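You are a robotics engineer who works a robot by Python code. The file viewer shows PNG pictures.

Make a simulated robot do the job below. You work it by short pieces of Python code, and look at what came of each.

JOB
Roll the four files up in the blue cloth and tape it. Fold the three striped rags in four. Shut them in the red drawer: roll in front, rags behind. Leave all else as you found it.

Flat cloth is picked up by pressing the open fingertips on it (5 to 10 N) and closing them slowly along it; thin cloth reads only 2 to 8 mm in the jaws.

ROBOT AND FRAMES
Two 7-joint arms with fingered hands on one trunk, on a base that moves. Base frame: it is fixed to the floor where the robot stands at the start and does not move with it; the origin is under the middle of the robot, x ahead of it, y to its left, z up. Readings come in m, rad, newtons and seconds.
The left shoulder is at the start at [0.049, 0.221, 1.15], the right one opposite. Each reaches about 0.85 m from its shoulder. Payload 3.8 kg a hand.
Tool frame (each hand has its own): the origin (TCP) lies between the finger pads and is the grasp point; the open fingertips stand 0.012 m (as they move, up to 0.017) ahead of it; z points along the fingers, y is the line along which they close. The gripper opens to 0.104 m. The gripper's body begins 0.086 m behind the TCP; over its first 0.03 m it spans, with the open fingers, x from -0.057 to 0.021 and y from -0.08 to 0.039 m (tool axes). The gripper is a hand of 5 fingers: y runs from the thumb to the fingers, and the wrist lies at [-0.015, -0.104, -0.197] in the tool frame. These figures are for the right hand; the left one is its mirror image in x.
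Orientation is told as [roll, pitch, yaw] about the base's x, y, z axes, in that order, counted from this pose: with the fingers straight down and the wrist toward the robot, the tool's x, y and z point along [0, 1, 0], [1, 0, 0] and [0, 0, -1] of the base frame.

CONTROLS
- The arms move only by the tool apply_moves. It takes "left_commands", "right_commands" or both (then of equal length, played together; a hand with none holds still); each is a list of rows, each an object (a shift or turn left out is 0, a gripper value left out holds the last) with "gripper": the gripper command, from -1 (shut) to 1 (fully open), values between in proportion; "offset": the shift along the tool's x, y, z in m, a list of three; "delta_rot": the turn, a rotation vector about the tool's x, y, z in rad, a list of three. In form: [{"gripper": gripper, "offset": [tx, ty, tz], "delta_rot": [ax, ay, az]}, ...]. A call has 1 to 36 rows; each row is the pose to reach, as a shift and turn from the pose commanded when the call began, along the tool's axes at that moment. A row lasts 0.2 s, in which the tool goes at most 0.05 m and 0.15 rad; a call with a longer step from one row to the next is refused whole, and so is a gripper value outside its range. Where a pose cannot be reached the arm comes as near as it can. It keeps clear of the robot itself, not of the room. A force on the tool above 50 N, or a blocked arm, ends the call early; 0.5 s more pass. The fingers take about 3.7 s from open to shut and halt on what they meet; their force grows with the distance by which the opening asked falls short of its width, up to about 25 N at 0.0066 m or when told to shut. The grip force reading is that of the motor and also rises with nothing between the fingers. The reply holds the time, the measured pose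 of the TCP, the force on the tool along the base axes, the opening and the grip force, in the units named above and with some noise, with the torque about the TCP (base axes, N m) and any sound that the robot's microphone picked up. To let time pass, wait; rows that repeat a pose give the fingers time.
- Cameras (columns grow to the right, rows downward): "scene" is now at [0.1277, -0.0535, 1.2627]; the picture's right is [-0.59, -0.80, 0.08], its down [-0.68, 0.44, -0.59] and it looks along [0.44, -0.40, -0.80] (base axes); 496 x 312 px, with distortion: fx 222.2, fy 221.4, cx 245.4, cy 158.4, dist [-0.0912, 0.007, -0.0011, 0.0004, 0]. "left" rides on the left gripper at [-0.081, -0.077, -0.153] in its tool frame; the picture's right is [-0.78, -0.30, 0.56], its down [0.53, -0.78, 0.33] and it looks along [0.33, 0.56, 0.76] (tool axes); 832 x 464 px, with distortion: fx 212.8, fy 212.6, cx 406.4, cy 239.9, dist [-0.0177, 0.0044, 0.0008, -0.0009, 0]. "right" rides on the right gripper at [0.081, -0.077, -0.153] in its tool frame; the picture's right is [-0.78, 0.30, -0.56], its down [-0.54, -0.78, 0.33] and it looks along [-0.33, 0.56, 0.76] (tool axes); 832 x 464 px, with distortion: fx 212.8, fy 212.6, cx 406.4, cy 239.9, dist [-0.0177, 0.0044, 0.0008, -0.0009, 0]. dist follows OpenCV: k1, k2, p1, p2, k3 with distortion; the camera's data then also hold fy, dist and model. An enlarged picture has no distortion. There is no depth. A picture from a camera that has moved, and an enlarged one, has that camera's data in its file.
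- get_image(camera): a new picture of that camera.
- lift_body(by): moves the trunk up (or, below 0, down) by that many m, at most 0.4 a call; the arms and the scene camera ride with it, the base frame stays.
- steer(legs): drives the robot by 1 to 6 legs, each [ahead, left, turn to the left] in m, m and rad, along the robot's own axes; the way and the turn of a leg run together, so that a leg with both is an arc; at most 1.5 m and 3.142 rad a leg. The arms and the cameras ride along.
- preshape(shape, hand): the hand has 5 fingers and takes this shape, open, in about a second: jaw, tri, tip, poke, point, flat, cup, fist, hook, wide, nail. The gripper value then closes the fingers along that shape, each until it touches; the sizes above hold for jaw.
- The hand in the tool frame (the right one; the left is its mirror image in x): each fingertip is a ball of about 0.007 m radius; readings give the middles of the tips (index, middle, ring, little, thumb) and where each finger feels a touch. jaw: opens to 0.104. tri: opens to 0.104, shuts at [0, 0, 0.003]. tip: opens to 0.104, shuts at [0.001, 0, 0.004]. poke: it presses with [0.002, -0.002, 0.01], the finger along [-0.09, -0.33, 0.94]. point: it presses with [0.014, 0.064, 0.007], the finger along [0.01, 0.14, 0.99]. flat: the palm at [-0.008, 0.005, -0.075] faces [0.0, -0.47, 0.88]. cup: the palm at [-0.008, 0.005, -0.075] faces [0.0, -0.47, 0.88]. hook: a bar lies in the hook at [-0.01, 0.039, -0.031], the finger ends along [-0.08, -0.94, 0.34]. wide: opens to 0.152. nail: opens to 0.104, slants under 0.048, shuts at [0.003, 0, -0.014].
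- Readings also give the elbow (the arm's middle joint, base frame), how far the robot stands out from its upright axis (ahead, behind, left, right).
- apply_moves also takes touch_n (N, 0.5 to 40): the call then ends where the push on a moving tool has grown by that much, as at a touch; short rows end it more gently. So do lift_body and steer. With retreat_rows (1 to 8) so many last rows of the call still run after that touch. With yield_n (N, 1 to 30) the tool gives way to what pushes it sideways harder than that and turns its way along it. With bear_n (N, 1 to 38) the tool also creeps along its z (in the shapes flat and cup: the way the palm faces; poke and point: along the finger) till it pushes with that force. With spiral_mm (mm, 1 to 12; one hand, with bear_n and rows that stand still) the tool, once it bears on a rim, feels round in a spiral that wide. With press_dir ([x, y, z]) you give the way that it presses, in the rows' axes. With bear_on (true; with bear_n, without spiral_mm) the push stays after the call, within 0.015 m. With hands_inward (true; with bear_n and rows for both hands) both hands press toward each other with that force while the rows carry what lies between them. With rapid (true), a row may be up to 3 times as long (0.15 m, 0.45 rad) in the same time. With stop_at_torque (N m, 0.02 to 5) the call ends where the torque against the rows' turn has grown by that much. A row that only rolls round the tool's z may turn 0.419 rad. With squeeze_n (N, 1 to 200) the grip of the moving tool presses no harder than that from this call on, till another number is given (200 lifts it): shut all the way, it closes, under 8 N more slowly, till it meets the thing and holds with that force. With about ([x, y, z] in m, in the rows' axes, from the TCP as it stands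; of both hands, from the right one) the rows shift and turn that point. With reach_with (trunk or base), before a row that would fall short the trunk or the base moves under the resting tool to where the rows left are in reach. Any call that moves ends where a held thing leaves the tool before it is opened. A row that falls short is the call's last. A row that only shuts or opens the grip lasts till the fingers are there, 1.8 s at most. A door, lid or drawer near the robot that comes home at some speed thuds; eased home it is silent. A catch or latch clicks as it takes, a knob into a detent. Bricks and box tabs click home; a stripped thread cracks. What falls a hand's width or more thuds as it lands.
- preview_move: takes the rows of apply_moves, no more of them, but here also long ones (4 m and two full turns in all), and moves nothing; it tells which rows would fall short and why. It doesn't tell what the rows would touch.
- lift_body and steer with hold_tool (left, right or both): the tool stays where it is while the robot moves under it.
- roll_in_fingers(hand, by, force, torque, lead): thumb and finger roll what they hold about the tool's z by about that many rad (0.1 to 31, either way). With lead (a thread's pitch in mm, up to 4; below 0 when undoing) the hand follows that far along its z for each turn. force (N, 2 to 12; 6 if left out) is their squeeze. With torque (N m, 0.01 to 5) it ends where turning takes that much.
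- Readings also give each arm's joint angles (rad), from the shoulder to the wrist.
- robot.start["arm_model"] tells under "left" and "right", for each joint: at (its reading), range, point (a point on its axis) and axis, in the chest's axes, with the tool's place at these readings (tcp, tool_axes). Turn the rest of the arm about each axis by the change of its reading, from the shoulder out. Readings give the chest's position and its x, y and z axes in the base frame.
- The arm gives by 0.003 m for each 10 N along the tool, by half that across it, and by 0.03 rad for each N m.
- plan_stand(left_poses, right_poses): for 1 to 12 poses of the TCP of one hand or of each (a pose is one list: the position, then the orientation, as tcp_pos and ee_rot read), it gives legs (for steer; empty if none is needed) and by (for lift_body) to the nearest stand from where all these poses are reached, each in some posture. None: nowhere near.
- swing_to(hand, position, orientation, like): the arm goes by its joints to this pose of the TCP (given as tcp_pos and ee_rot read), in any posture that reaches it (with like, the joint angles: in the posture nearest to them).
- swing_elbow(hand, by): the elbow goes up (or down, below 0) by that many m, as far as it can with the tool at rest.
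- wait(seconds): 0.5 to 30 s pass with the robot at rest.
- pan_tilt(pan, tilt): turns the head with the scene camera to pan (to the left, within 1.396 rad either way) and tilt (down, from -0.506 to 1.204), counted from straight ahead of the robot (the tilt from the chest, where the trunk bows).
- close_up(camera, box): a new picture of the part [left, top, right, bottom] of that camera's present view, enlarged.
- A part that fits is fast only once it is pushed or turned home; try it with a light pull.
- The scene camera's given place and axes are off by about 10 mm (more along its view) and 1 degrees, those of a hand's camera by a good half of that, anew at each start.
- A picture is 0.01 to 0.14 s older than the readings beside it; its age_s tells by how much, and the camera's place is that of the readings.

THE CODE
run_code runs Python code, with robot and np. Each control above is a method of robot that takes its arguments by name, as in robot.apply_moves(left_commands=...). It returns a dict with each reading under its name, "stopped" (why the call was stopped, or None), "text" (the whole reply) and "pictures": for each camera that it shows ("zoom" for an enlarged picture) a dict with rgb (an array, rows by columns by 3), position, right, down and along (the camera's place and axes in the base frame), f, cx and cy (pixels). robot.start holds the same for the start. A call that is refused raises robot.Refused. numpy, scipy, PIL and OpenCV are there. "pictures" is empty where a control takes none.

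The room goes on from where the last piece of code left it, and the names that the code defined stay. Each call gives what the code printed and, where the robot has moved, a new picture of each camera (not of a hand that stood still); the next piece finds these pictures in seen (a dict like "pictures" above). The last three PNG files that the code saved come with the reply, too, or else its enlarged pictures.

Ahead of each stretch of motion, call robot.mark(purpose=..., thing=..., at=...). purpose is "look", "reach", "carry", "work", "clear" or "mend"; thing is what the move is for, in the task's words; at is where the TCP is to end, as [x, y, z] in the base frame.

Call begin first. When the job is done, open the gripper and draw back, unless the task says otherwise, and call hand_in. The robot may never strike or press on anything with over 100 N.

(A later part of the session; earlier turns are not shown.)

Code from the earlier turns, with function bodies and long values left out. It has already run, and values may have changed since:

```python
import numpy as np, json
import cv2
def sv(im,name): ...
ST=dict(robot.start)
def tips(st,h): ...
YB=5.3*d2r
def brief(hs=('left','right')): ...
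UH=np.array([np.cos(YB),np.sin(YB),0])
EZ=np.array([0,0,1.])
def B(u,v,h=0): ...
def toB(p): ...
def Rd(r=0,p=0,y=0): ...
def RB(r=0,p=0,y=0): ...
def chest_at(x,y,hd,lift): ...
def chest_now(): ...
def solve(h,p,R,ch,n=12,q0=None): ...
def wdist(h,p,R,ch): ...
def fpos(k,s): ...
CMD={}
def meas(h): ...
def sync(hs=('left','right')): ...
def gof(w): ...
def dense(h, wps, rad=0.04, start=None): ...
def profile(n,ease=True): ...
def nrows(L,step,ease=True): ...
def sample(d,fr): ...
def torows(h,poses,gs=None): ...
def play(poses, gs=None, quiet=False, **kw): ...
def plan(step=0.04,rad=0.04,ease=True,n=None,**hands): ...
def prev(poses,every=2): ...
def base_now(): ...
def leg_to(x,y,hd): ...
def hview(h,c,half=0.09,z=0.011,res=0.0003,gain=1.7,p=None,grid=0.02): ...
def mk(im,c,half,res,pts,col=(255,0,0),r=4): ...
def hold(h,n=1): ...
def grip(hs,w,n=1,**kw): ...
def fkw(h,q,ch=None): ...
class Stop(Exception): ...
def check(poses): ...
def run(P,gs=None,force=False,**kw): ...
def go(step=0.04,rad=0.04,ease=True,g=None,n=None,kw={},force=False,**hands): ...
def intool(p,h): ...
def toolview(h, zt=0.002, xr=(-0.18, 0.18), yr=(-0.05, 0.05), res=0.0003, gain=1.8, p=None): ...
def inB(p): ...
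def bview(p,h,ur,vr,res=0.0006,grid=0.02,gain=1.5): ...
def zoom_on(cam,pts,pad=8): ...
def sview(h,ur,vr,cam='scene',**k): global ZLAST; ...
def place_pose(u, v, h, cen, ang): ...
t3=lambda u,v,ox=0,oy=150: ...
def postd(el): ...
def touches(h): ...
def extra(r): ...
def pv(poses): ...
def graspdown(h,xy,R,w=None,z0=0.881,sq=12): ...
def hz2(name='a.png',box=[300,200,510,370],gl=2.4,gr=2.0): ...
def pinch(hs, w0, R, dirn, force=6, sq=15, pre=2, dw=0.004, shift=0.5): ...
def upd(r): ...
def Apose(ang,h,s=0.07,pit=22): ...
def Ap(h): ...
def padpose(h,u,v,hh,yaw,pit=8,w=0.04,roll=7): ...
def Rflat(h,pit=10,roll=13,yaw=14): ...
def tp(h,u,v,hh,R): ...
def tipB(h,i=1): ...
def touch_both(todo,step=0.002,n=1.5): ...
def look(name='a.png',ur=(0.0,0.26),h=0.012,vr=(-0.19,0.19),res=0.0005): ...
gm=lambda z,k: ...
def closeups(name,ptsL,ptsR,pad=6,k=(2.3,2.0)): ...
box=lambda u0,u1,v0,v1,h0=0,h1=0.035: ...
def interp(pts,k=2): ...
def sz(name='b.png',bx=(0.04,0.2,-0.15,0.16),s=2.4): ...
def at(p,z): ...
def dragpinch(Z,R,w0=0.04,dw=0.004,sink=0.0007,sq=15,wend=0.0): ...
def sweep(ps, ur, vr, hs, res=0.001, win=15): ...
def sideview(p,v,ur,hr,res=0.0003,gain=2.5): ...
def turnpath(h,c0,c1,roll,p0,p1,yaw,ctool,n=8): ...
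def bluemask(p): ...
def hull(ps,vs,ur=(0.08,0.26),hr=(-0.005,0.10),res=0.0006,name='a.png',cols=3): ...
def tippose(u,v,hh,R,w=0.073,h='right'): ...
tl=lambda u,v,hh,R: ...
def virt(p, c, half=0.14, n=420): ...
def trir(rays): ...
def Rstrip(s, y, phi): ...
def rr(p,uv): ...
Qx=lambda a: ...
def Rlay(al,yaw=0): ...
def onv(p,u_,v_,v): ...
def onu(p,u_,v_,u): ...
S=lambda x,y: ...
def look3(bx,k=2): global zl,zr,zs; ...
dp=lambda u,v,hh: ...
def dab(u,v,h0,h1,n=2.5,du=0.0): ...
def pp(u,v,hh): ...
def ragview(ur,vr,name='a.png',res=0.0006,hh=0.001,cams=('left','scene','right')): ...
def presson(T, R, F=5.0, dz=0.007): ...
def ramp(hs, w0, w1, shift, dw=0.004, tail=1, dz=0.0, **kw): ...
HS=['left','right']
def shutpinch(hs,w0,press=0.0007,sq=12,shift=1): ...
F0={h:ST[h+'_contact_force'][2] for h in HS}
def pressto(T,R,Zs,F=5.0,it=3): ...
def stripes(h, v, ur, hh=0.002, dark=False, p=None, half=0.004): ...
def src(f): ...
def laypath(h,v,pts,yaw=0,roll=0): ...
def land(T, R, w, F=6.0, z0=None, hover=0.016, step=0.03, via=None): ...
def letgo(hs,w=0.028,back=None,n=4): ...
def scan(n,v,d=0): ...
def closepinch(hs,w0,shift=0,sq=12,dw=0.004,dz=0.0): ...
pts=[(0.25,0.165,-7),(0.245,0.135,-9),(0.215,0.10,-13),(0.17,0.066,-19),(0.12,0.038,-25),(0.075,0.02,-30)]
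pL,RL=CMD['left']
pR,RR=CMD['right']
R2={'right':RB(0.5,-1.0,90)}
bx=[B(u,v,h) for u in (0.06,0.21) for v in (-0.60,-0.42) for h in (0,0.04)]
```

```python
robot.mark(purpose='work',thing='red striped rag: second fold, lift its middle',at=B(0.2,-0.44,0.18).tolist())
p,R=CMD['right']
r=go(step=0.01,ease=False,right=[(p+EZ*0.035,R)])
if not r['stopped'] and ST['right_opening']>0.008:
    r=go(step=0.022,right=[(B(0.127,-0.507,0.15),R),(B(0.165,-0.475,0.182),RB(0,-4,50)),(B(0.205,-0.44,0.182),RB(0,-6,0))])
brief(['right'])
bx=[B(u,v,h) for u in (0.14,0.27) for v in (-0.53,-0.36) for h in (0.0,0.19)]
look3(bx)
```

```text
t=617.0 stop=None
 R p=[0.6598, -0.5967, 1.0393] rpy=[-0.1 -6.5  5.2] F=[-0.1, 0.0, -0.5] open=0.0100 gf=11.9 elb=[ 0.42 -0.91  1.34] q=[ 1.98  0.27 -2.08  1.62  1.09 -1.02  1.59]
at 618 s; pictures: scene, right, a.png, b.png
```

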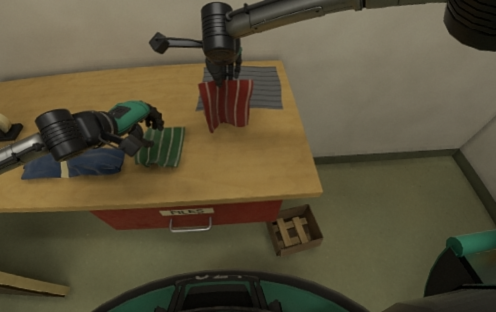

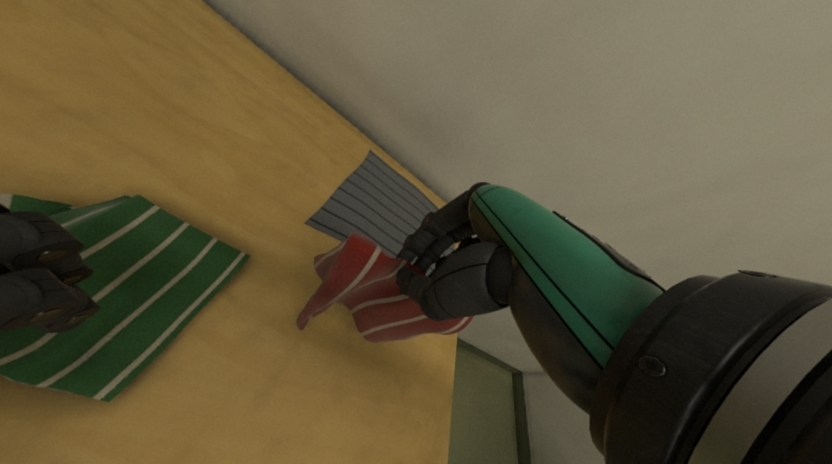

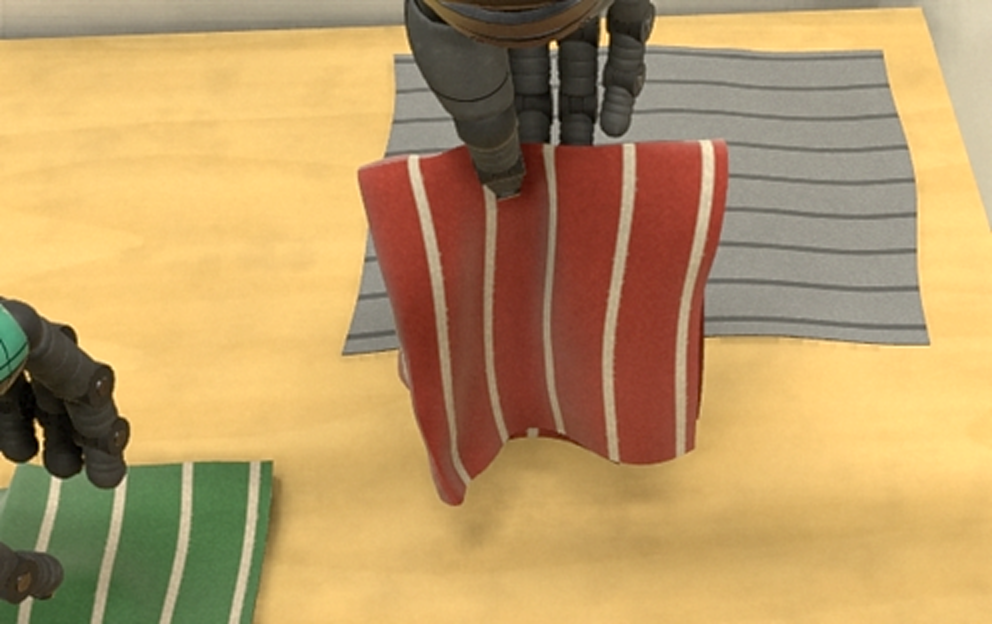

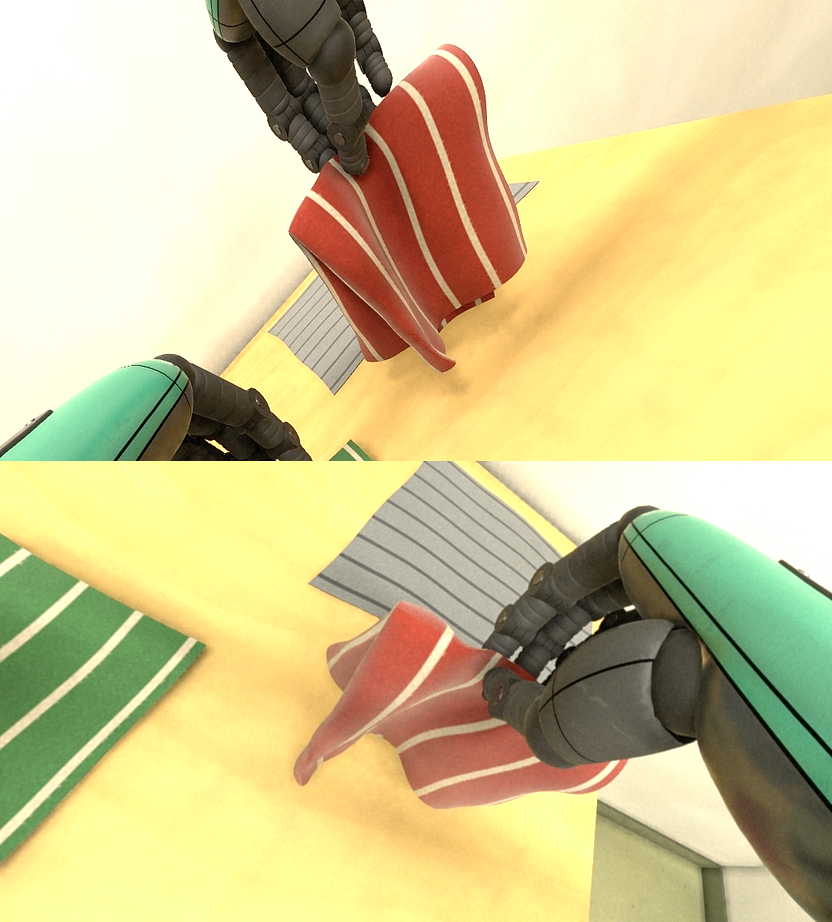

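```python
robot.mark(purpose='work',thing='red striped rag: second fold, lay it down folded in four',at=B(0.025,-0.445,0.025).tolist())
pts=[(0.215,0.155,-6),(0.20,0.118,-9),(0.157,0.088,-15),(0.092,0.052,-23),(0.025,0.022,-30)]
r=go(step=0.018,rad=0.02,right=laypath('right',[-0.425,-0.437,-0.445,-0.445,-0.445],pts))
brief(['right'])
bx=[B(u,v,h) for u in (0.0,0.19) for v in (-0.54,-0.35) for h in (0.0,0.05)]
look3(bx)
```

```text
t=621.5 stop=None
 R p=[0.4806, -0.6181, 0.8817] rpy=[ -0.1 -30.    5.2] F=[-0.1, 0.3, -0.5] open=0.0100 gf=12.3 elb=[ 0.42 -0.9   1.17] q=[ 1.4   0.23 -2.24  2.05 -0.   -1.76  2.22]
at 621 s; pictures: scene, right, a.png, b.png
```

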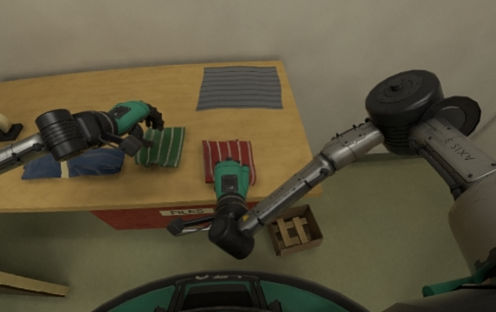

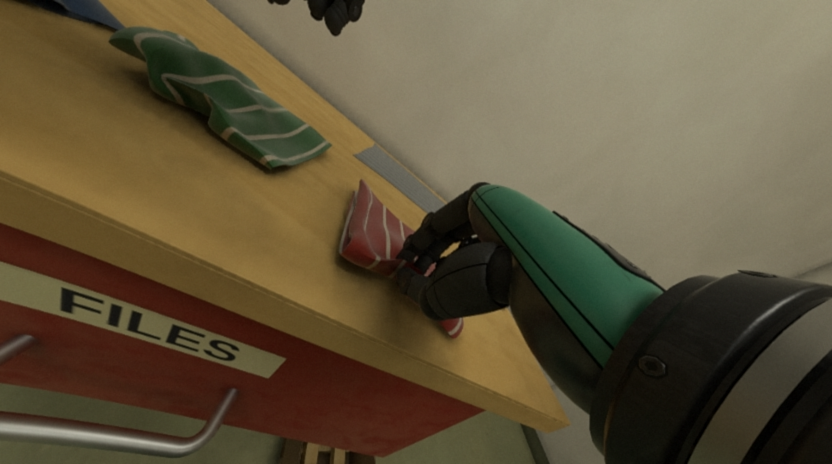

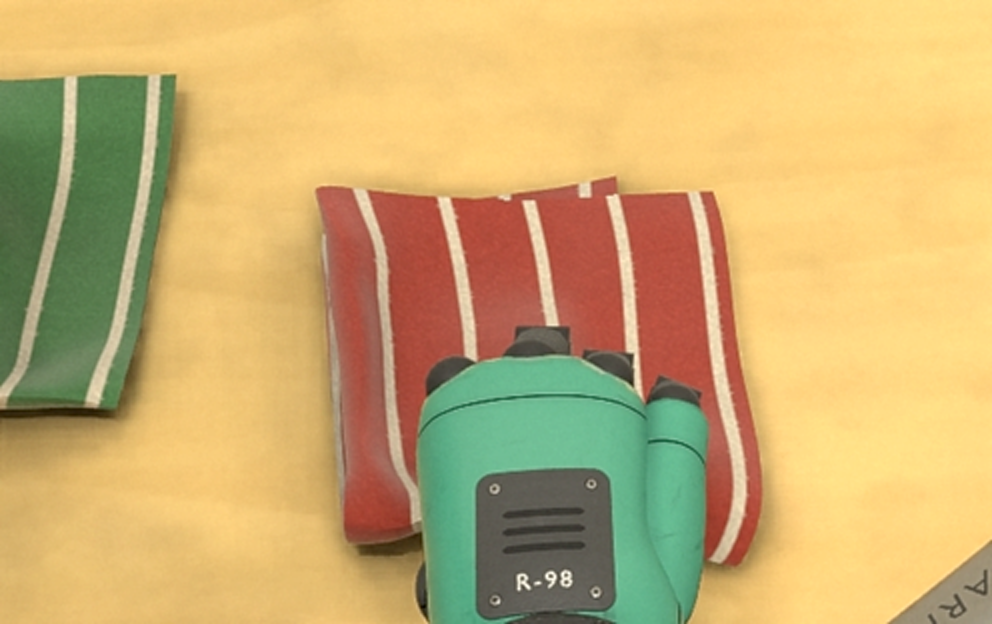

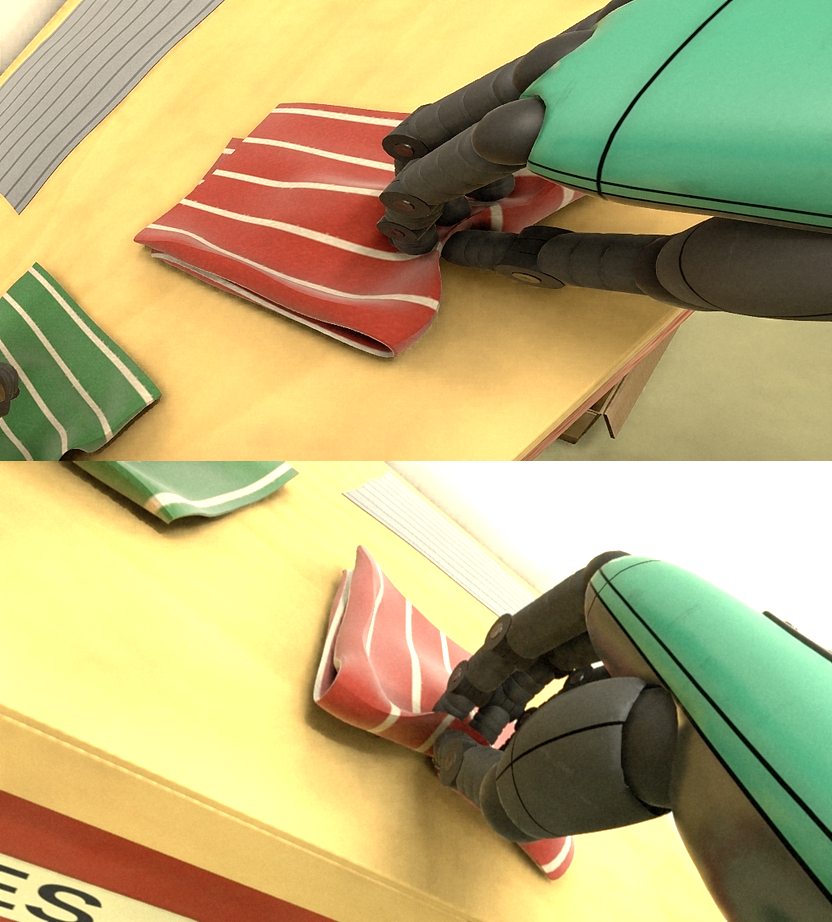

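```python
robot.mark(purpose='clear',thing='red striped rag: let go',at=B(0.01,-0.445,0.035).tolist())
letgo(['right'],n=3)
pR,RR=CMD['right']
robot.mark(purpose='reach',thing='gray striped rag',at=B(0.39,-0.5,0.08).tolist())
r=go(step=0.035,right=[(pR+EZ*0.035,RB(0,-22,0)),(B(0.07,-0.49,0.10),RB(0,-10,0)),(B(0.30,-0.594,0.08),RB(0.5,-1.5,0))],
     left=[(B(0.15,-0.28,0.12),RB(0,-8,-10)),(B(0.30,-0.355,0.08),RB(0,-2,0))],g={'right':0.03,'left':0.03})
tg=B(-0.272,-0.478,0)
r=upd(robot.steer(legs=[leg_to(tg[0],tg[1],YB)]));extra(r);sync();brief()
print(base_now(),toB(np.r_[base_now()[:2],0]))
ragview((0.26,0.60),(-0.70,-0.31),'c.png',res=0.0007,hh=0.001)
sv(cv2.resize(sview(0.01,(-0.04,0.25),(-0.56,-0.12),res=0.0005,gain=1.7),None,fx=1,fy=1),'a.png')
```

```text
t=628.3 stop=None
 L p=[0.836, -0.5142, 0.937] rpy=[ 0.1 -2.2  5.3] F=[0.5, 0.0, 0.2] open=0.0287 gf=0.1 elb=[ 0.43 -0.35  1.13] q=[ 1.12  0.36 -1.1   1.16  0.58 -1.1   0.78]
 R p=[0.8561, -0.7546, 0.9374] rpy=[ 0.6 -1.8  5.1] F=[0.0, -0.1, -0.4] open=0.0287 gf=0.1 elb=[ 0.51 -0.98  1.24] q=[ 1.61  0.49 -1.94  1.22  1.08 -0.77  1.06]
[ 0.1885 -0.6737  0.089 ] [-0.2719 -0.474  -0.858 ]
at 628 s; pictures: scene, right, left, c.png, a.png
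```

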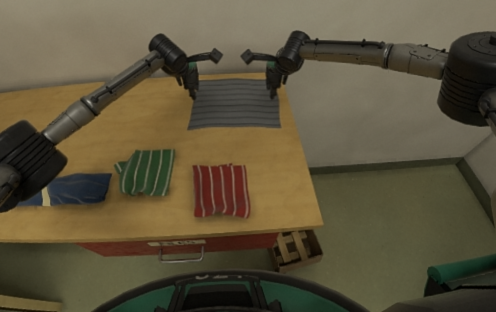

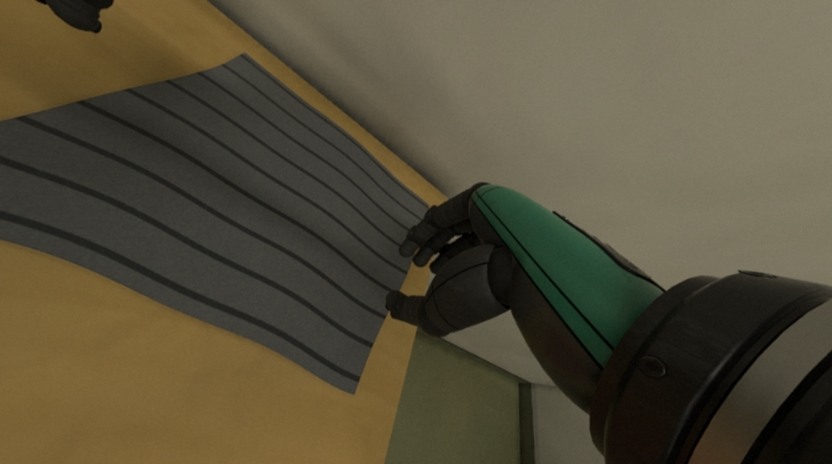

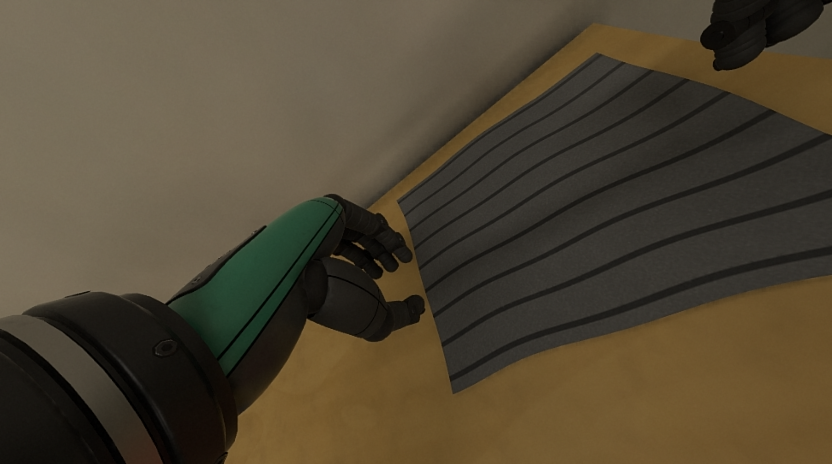

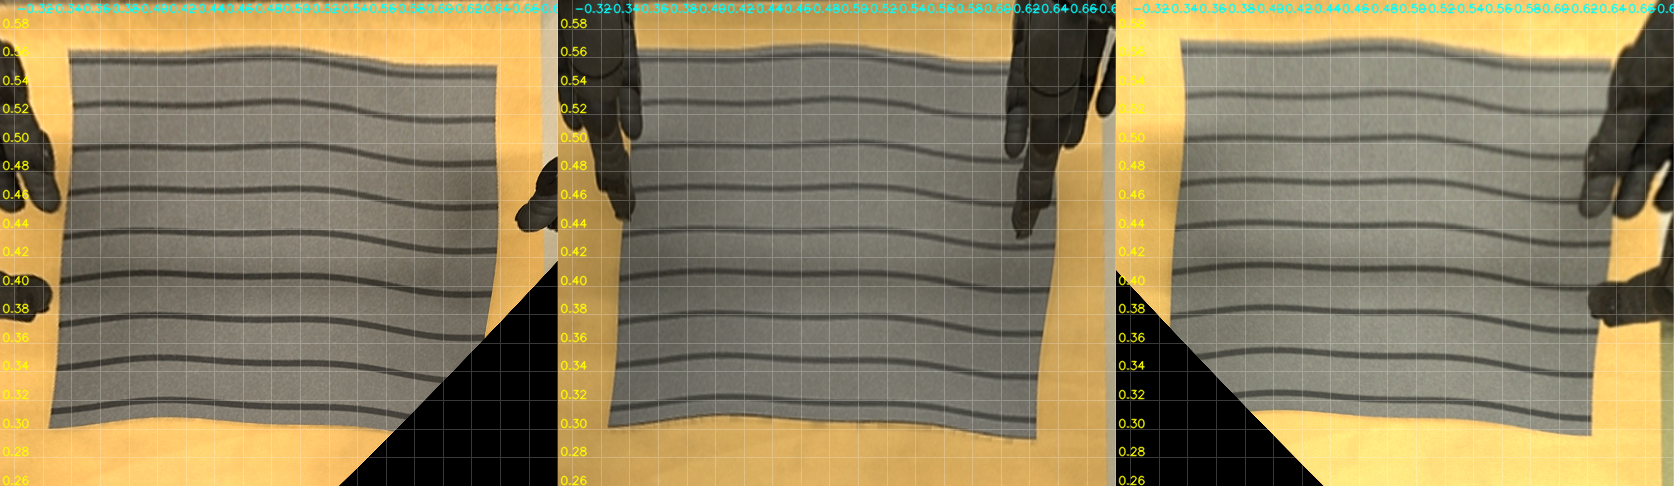

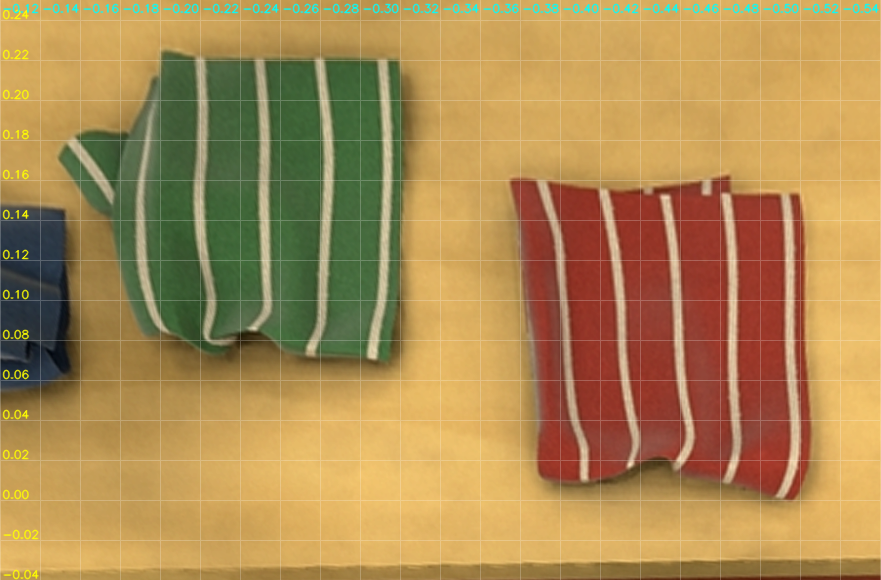

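```python
RF={'left':RB(0,-1.6,-2),'right':RB(0.5,-1.5,-2)}
robot.mark(purpose='reach',thing='gray striped rag: centre line',at=B(0.433,-0.507,0.012).tolist())
Zs=land({'left':(0.4395,-0.39),'right':(0.428,-0.624)},RF,0.032,F=7.5,hover=0.01)
ragview((0.35,0.52),(-0.70,-0.32),'c.png',res=0.0007,hh=0.001)
cu=lambda:closeups('b.png',[B(0.438+a,-0.39+b,c) for a in (-0.05,0.05) for b in (-0.04,0.04) for c in (0,0.03)],[B(0.427+a,-0.624+b,c) for a in (-0.05,0.05) for b in (-0.04,0.04) for c in (0,0.03)],k=(2.8,2.5))
cu();
```

```text
> stopped in row 5 (right hand): the force on the tool changed by as much as was asked; the commanded pose now lies on the row's line, as far along as the tool got
  > stopped in row 1 (left hand): the force on the tool changed by as much as was asked; the commanded pose now lies on the row's line, as far along as the tool got
{'left': 1.1, 'right': 1.2} {'left': np.float64(0.8688), 'right': np.float64(0.8732)}
{'left': 3.7, 'right': 3.9} {'left': np.float64(0.8663), 'right': np.float64(0.8707)}
{'left': 6.0, 'right': 5.0} {'left': np.float64(0.8643), 'right': np.float64(0.8688)}
  off left [-0.0029 -0.0014  0.0051] 0.002
{'left': 4.8, 'right': 8.4} {'left': np.float64(0.8635), 'right': np.float64(0.8675)}
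  > left hand out of reach, approached as far as the arm can: row 1 (row 1: the arm is stretched; short by 0.006 m and 0.0 rad)
  off left [-0.0028 -0.0008  0.0065] 0.004
t=635.8 stop=None
 L p=[0.8863, -0.5251, 0.8686] rpy=[-0.1 -1.8  3.3] F=[1.2, -0.6, 7.9] open=0.0318 gf=0.0 elb=[ 0.46 -0.48  1.16] q=[ 1.25 -0.1  -1.1   0.19  0.76 -0.66  0.39]
 R p=[0.8987, -0.7576, 0.8728] rpy=[ 0.6 -1.4  3.6] F=[-1.4, -0.2, 7.4] open=0.0306 gf=0.1 elb=[ 0.51 -0.91  1.18] q=[ 1.4   0.25 -1.86  0.68  1.23 -0.63  0.78]
[None, None, None, None, [-0.0036, -0.0262, 0.0122]] [[0.4594, -0.3972, 0.0077], [0.4601, -0.3806, 0.0078], [0.461, -0.3634, 0.0116], [0.4137, -0.3897, 0.0068]]
None [[0.4505, -0.6178, 0.0111], [0.4495, -0.6352, 0.0107], [0.4501, -0.6517, 0.0153], [0.4044, -0.622, 0.011]]
at 636 s; pictures: scene, right, left, c.png, b.png
```

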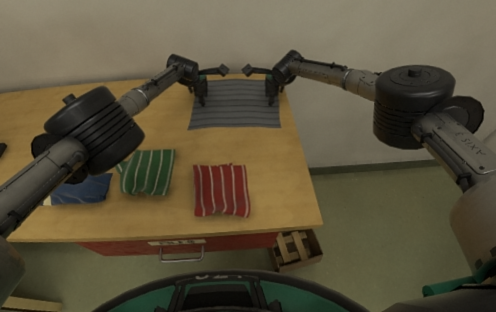

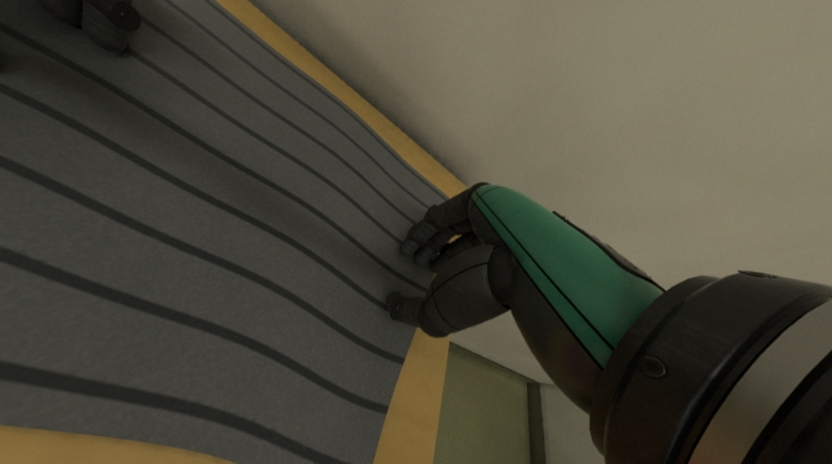

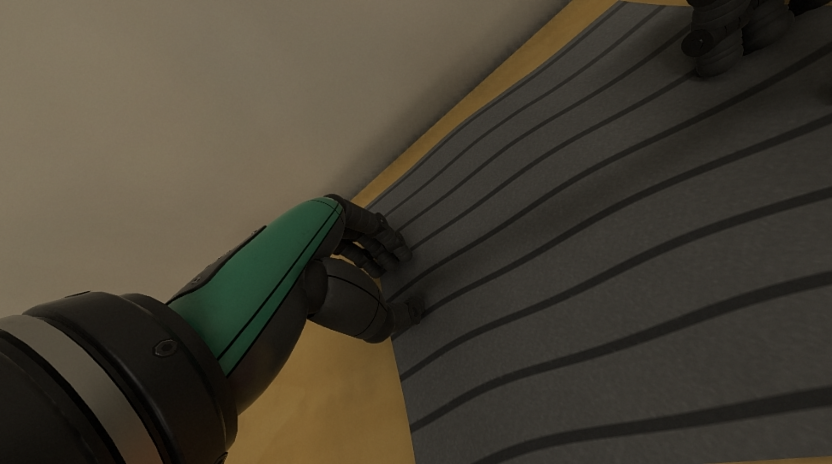

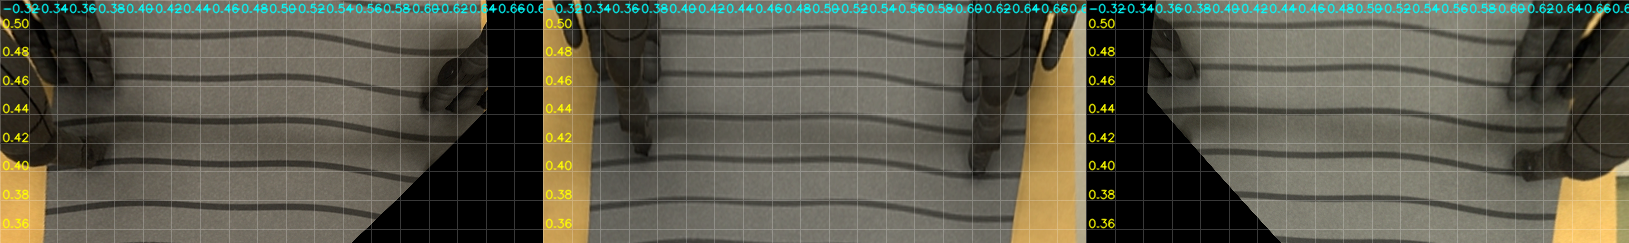

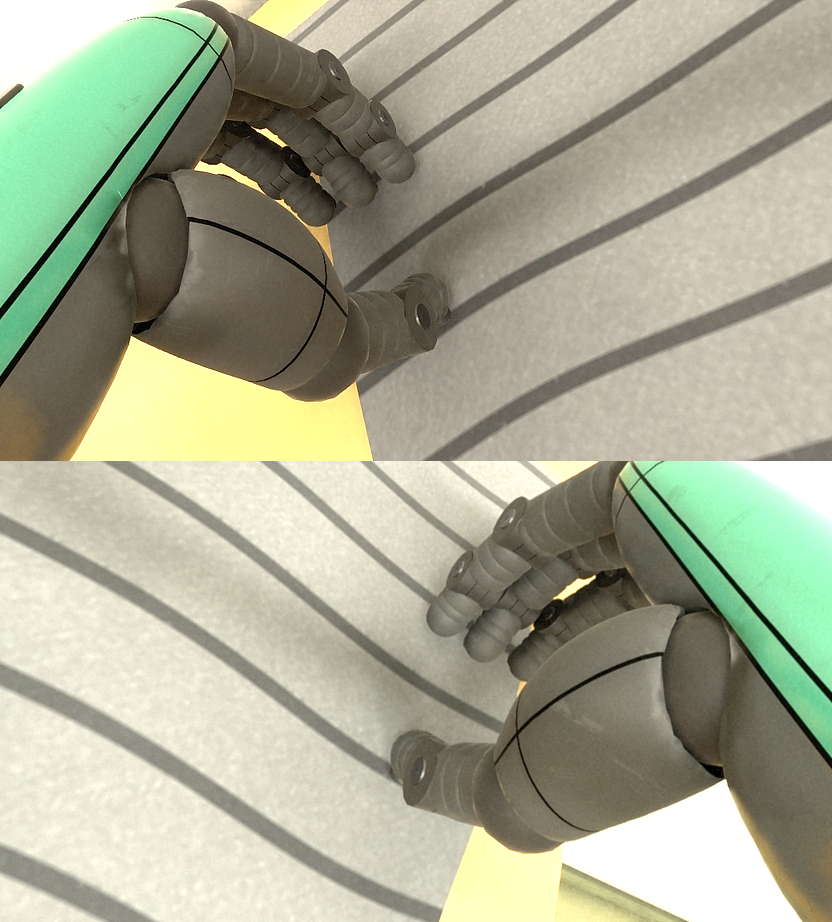

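```python
robot.mark(purpose='work',thing='gray striped rag: pinch the centre line',at=B(0.433,-0.507,0.01).tolist())
closepinch(HS,0.032,dw=0.0035,dz=-0.001)
ragview((0.28,0.59),(-0.70,-0.32),'c.png',res=0.0007,hh=0.001)
cu();
```

```text
> left_mean force: [0.62, 0.03, 7.26]
  > right_mean force: [0.17, 1.03, 5.57]
  off left [-0.0022 -0.0003  0.0061] 0.007
t=639.2 stop=None
 L p=[0.8869, -0.5246, 0.8672] rpy=[-0.1 -2.   3.3] F=[0.5, 0.7, 8.1] open=0.0065 gf=11.6 elb=[ 0.46 -0.48  1.16] q=[ 1.24 -0.09 -1.09  0.21  0.74 -0.66  0.4 ]
 R p=[0.8993, -0.7579, 0.8714] rpy=[ 0.7 -1.9  3.6] F=[0.7, 0.6, 5.8] open=0.0058 gf=12.0 elb=[ 0.51 -0.91  1.18] q=[ 1.4   0.25 -1.87  0.69  1.21 -0.62  0.8 ]
None [[-0.0057, 0.0087, 0.0045], [0.0114, 0.0083, 0.0032], [-0.0011, -0.0037, 0.0013]]
None [[0.006, 0.0075, 0.0042], [-0.0104, 0.0083, 0.0022], [0.0024, -0.0053, 0.0005]]
at 639 s; pictures: scene, right, left, c.png, b.png
```

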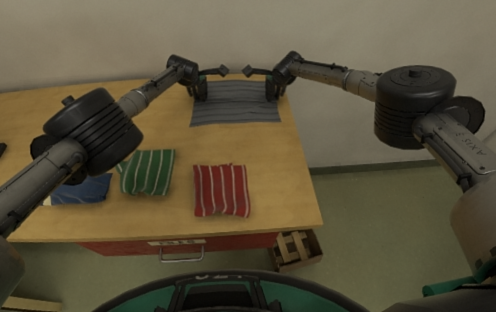

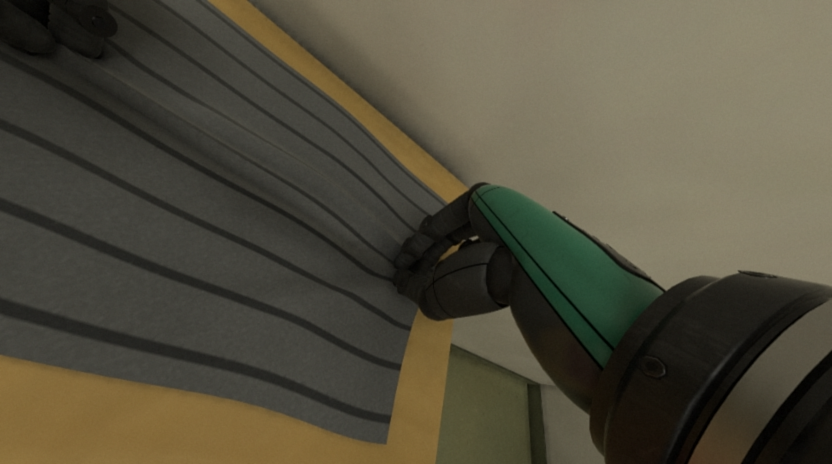

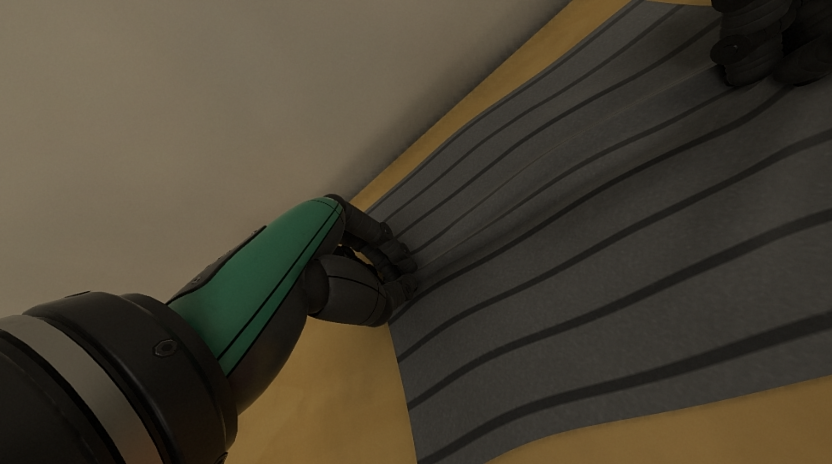

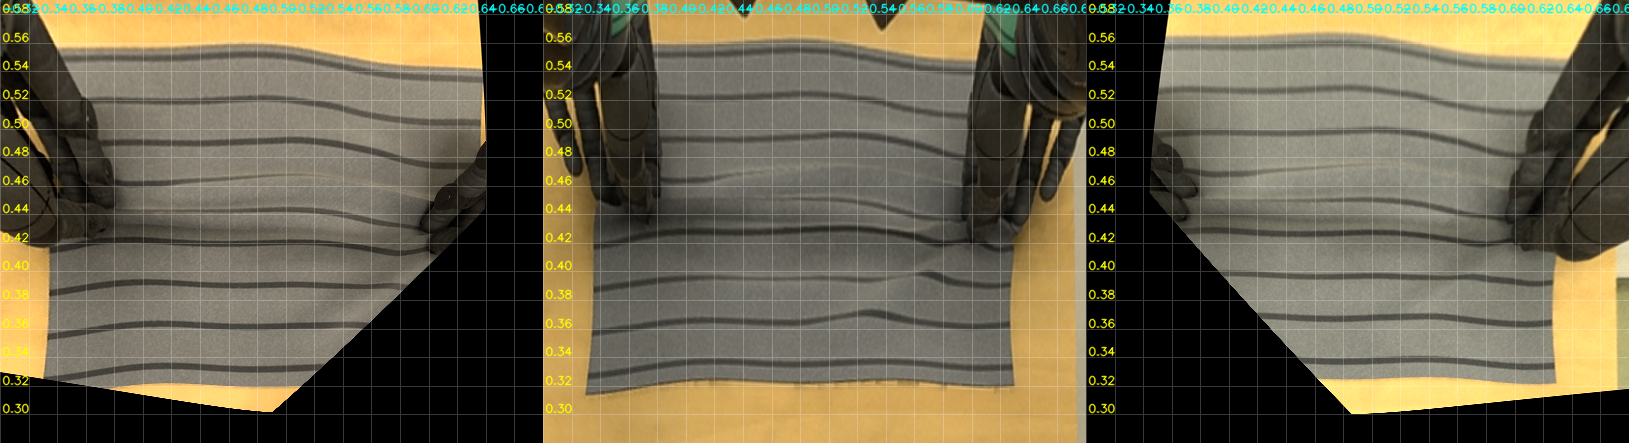

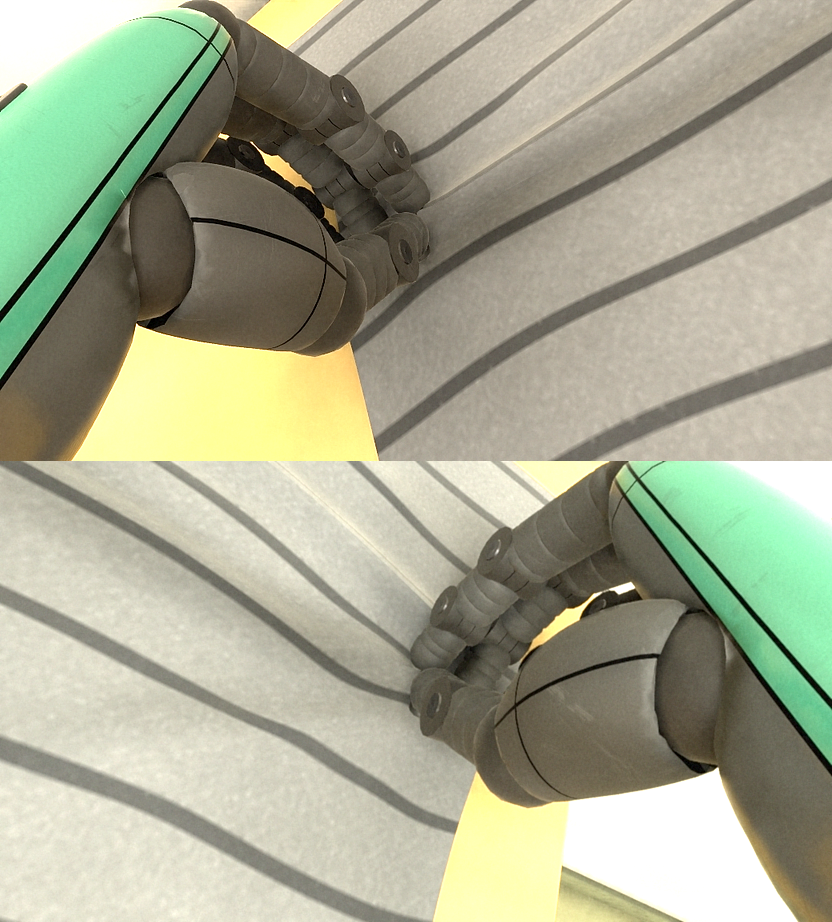

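```python
robot.mark(purpose='work',thing='gray striped rag: first fold, lift its centre line',at=B(0.43,-0.507,0.035).tolist())
r=go(step=0.005,left=[(at(CMD['left'][0],0.896)-UH*0.003,CMD['left'][1])],right=[(at(CMD['right'][0],0.894),CMD['right'][1])])
brief();print(CMD['left'][0]-meas('left')[0],CMD['right'][0]-meas('right')[0])
for h in HS: print(ST[h+'_touch'], np.round((tips(ST,h)[[0,1,4]]-np.array(ST[h+'_tcp_pos']))@meas(h)[1],4).tolist())
ragview((0.28,0.59),(-0.70,-0.32),'c.png',res=0.0007,hh=0.001)
cu();
```

```text
> stopped in row 7 (right hand): the held thing left the tool; the commanded pose is now the measured one
t=641.0 stop=stopped in row 7 (right hand): the held thing left the tool; the commanded pose is now the measured one
 L p=[0.8837, -0.5239, 0.8891] rpy=[ 0.1 -1.6  3.4] F=[0.2, 0.0, 0.2] open=0.0061 gf=12.3 elb=[ 0.46 -0.43  1.15] q=[ 1.21  0.08 -1.15  0.56  0.69 -0.81  0.56]
 R p=[0.8994, -0.7579, 0.8915] rpy=[ 0.6 -1.6  3.6] F=[0.0, 0.0, -0.4] open=0.0000 gf=5.7 elb=[ 0.52 -0.92  1.2 ] q=[ 1.44  0.3  -1.86  0.77  1.2  -0.67  0.82]
[0. 0. 0.] [0. 0. 0.]
None [[-0.0057, 0.0087, 0.0045], [0.011, 0.0074, 0.0016], [-0.0006, -0.003, 0.0001]]
None [[0.0061, 0.0054, 0.0056], [-0.0113, 0.0048, 0.0035], [-0.001, -0.0062, 0.0028]]
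at 648 s; pictures: scene, right, left, c.png, b.png
```

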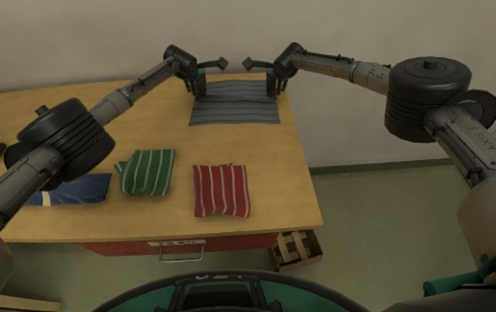

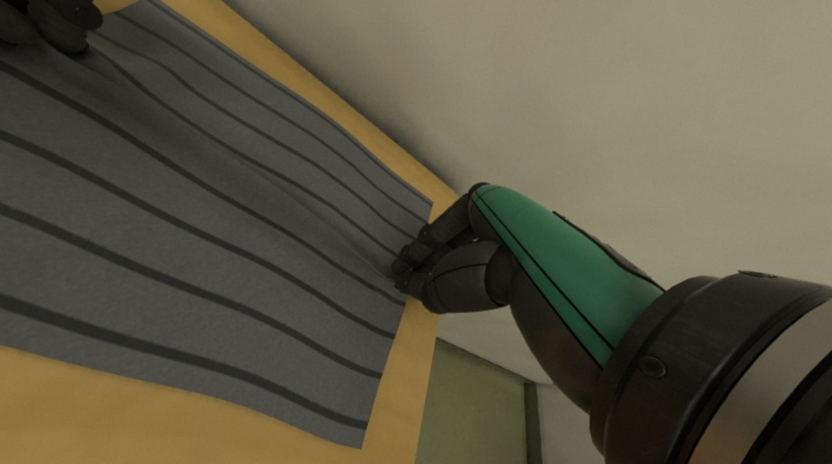

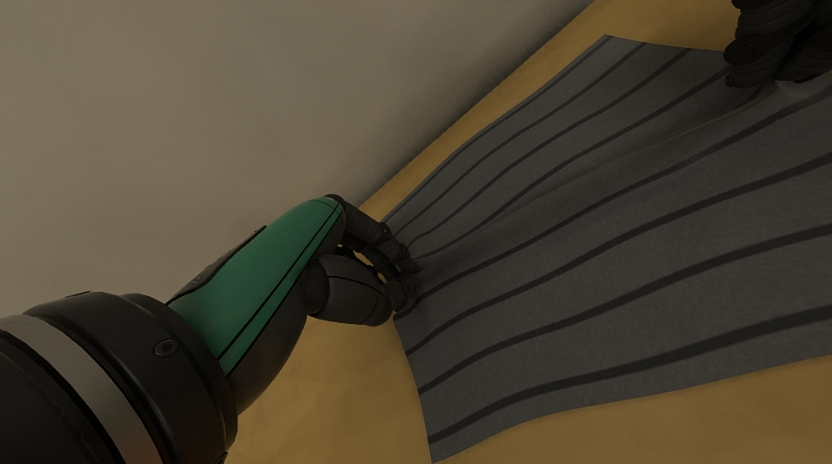

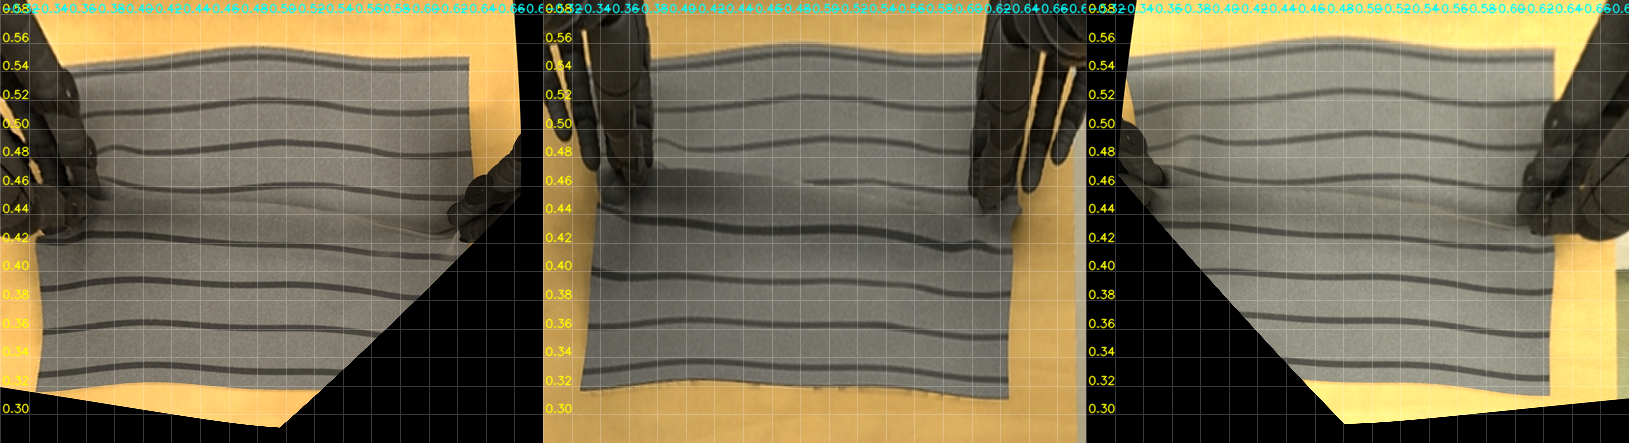

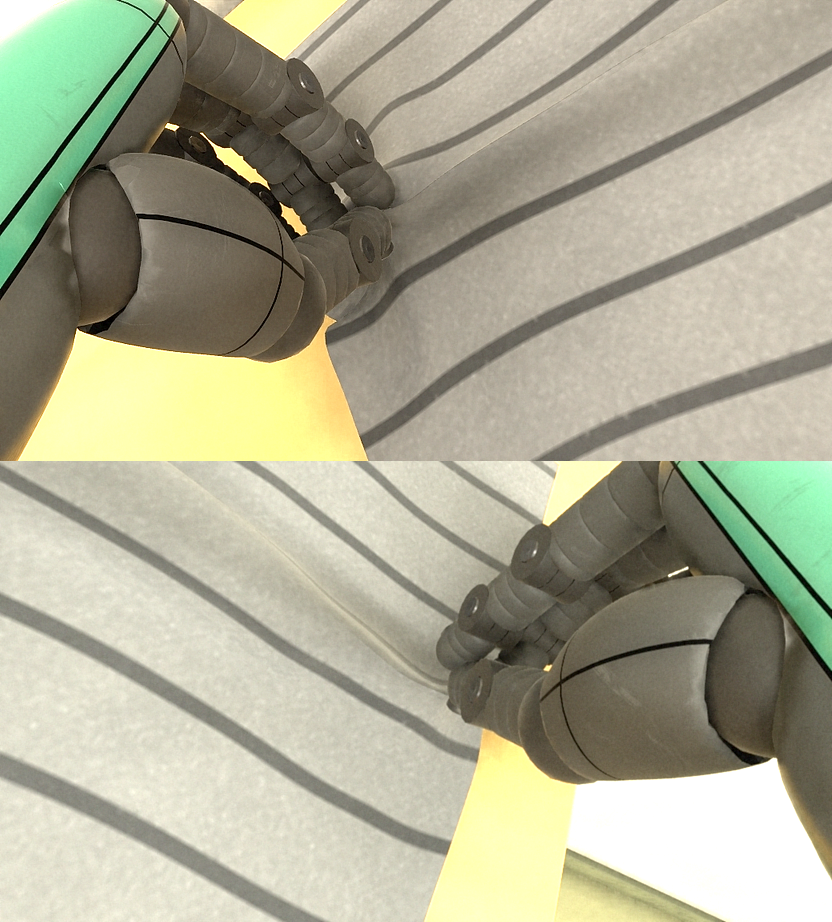

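```python
robot.mark(purpose='mend',thing='gray striped rag: right pinch slipped, pinch again',at=B(0.432,-0.62,0.012).tolist())
p,R=CMD['right'];R=RB(0.5,-1.5,-2)
play({'right':[(at(B(0.431,-0.621,0),0.893),R)]*6},{'right':[gof(0.032)]*6})
F0['right']=ST['right_contact_force'][2]
Zs=pressto({'right':(0.432,-0.62)},{'right':R},{'right':0.868},F=7.0)
cu();
ragview((0.35,0.52),(-0.70,-0.32),'c.png',res=0.0007,hh=0.001)
```

```text
> left_mean force: [0.2, 0.03, 0.19]
  > right_mean force: [0.02, -0.03, -0.34]
{'right': 8.3} {'right': 0.868}
{'right': 7.3} {'right': 0.8687222222222222}
t=652.2 stop=None
 R p=[0.9031, -0.7545, 0.8731] rpy=[ 0.6 -1.4  3.6] F=[-1.5, -0.4, 6.9] open=0.0308 gf=0.1 elb=[ 0.51 -0.9   1.18] q=[ 1.39  0.22 -1.83  0.63  1.23 -0.64  0.74]
None [[0.455, -0.6147, 0.0114], [0.4549, -0.6324, 0.0106], [0.4077, -0.6203, 0.0119]]
at 652 s; pictures: scene, right, b.png, c.png
```

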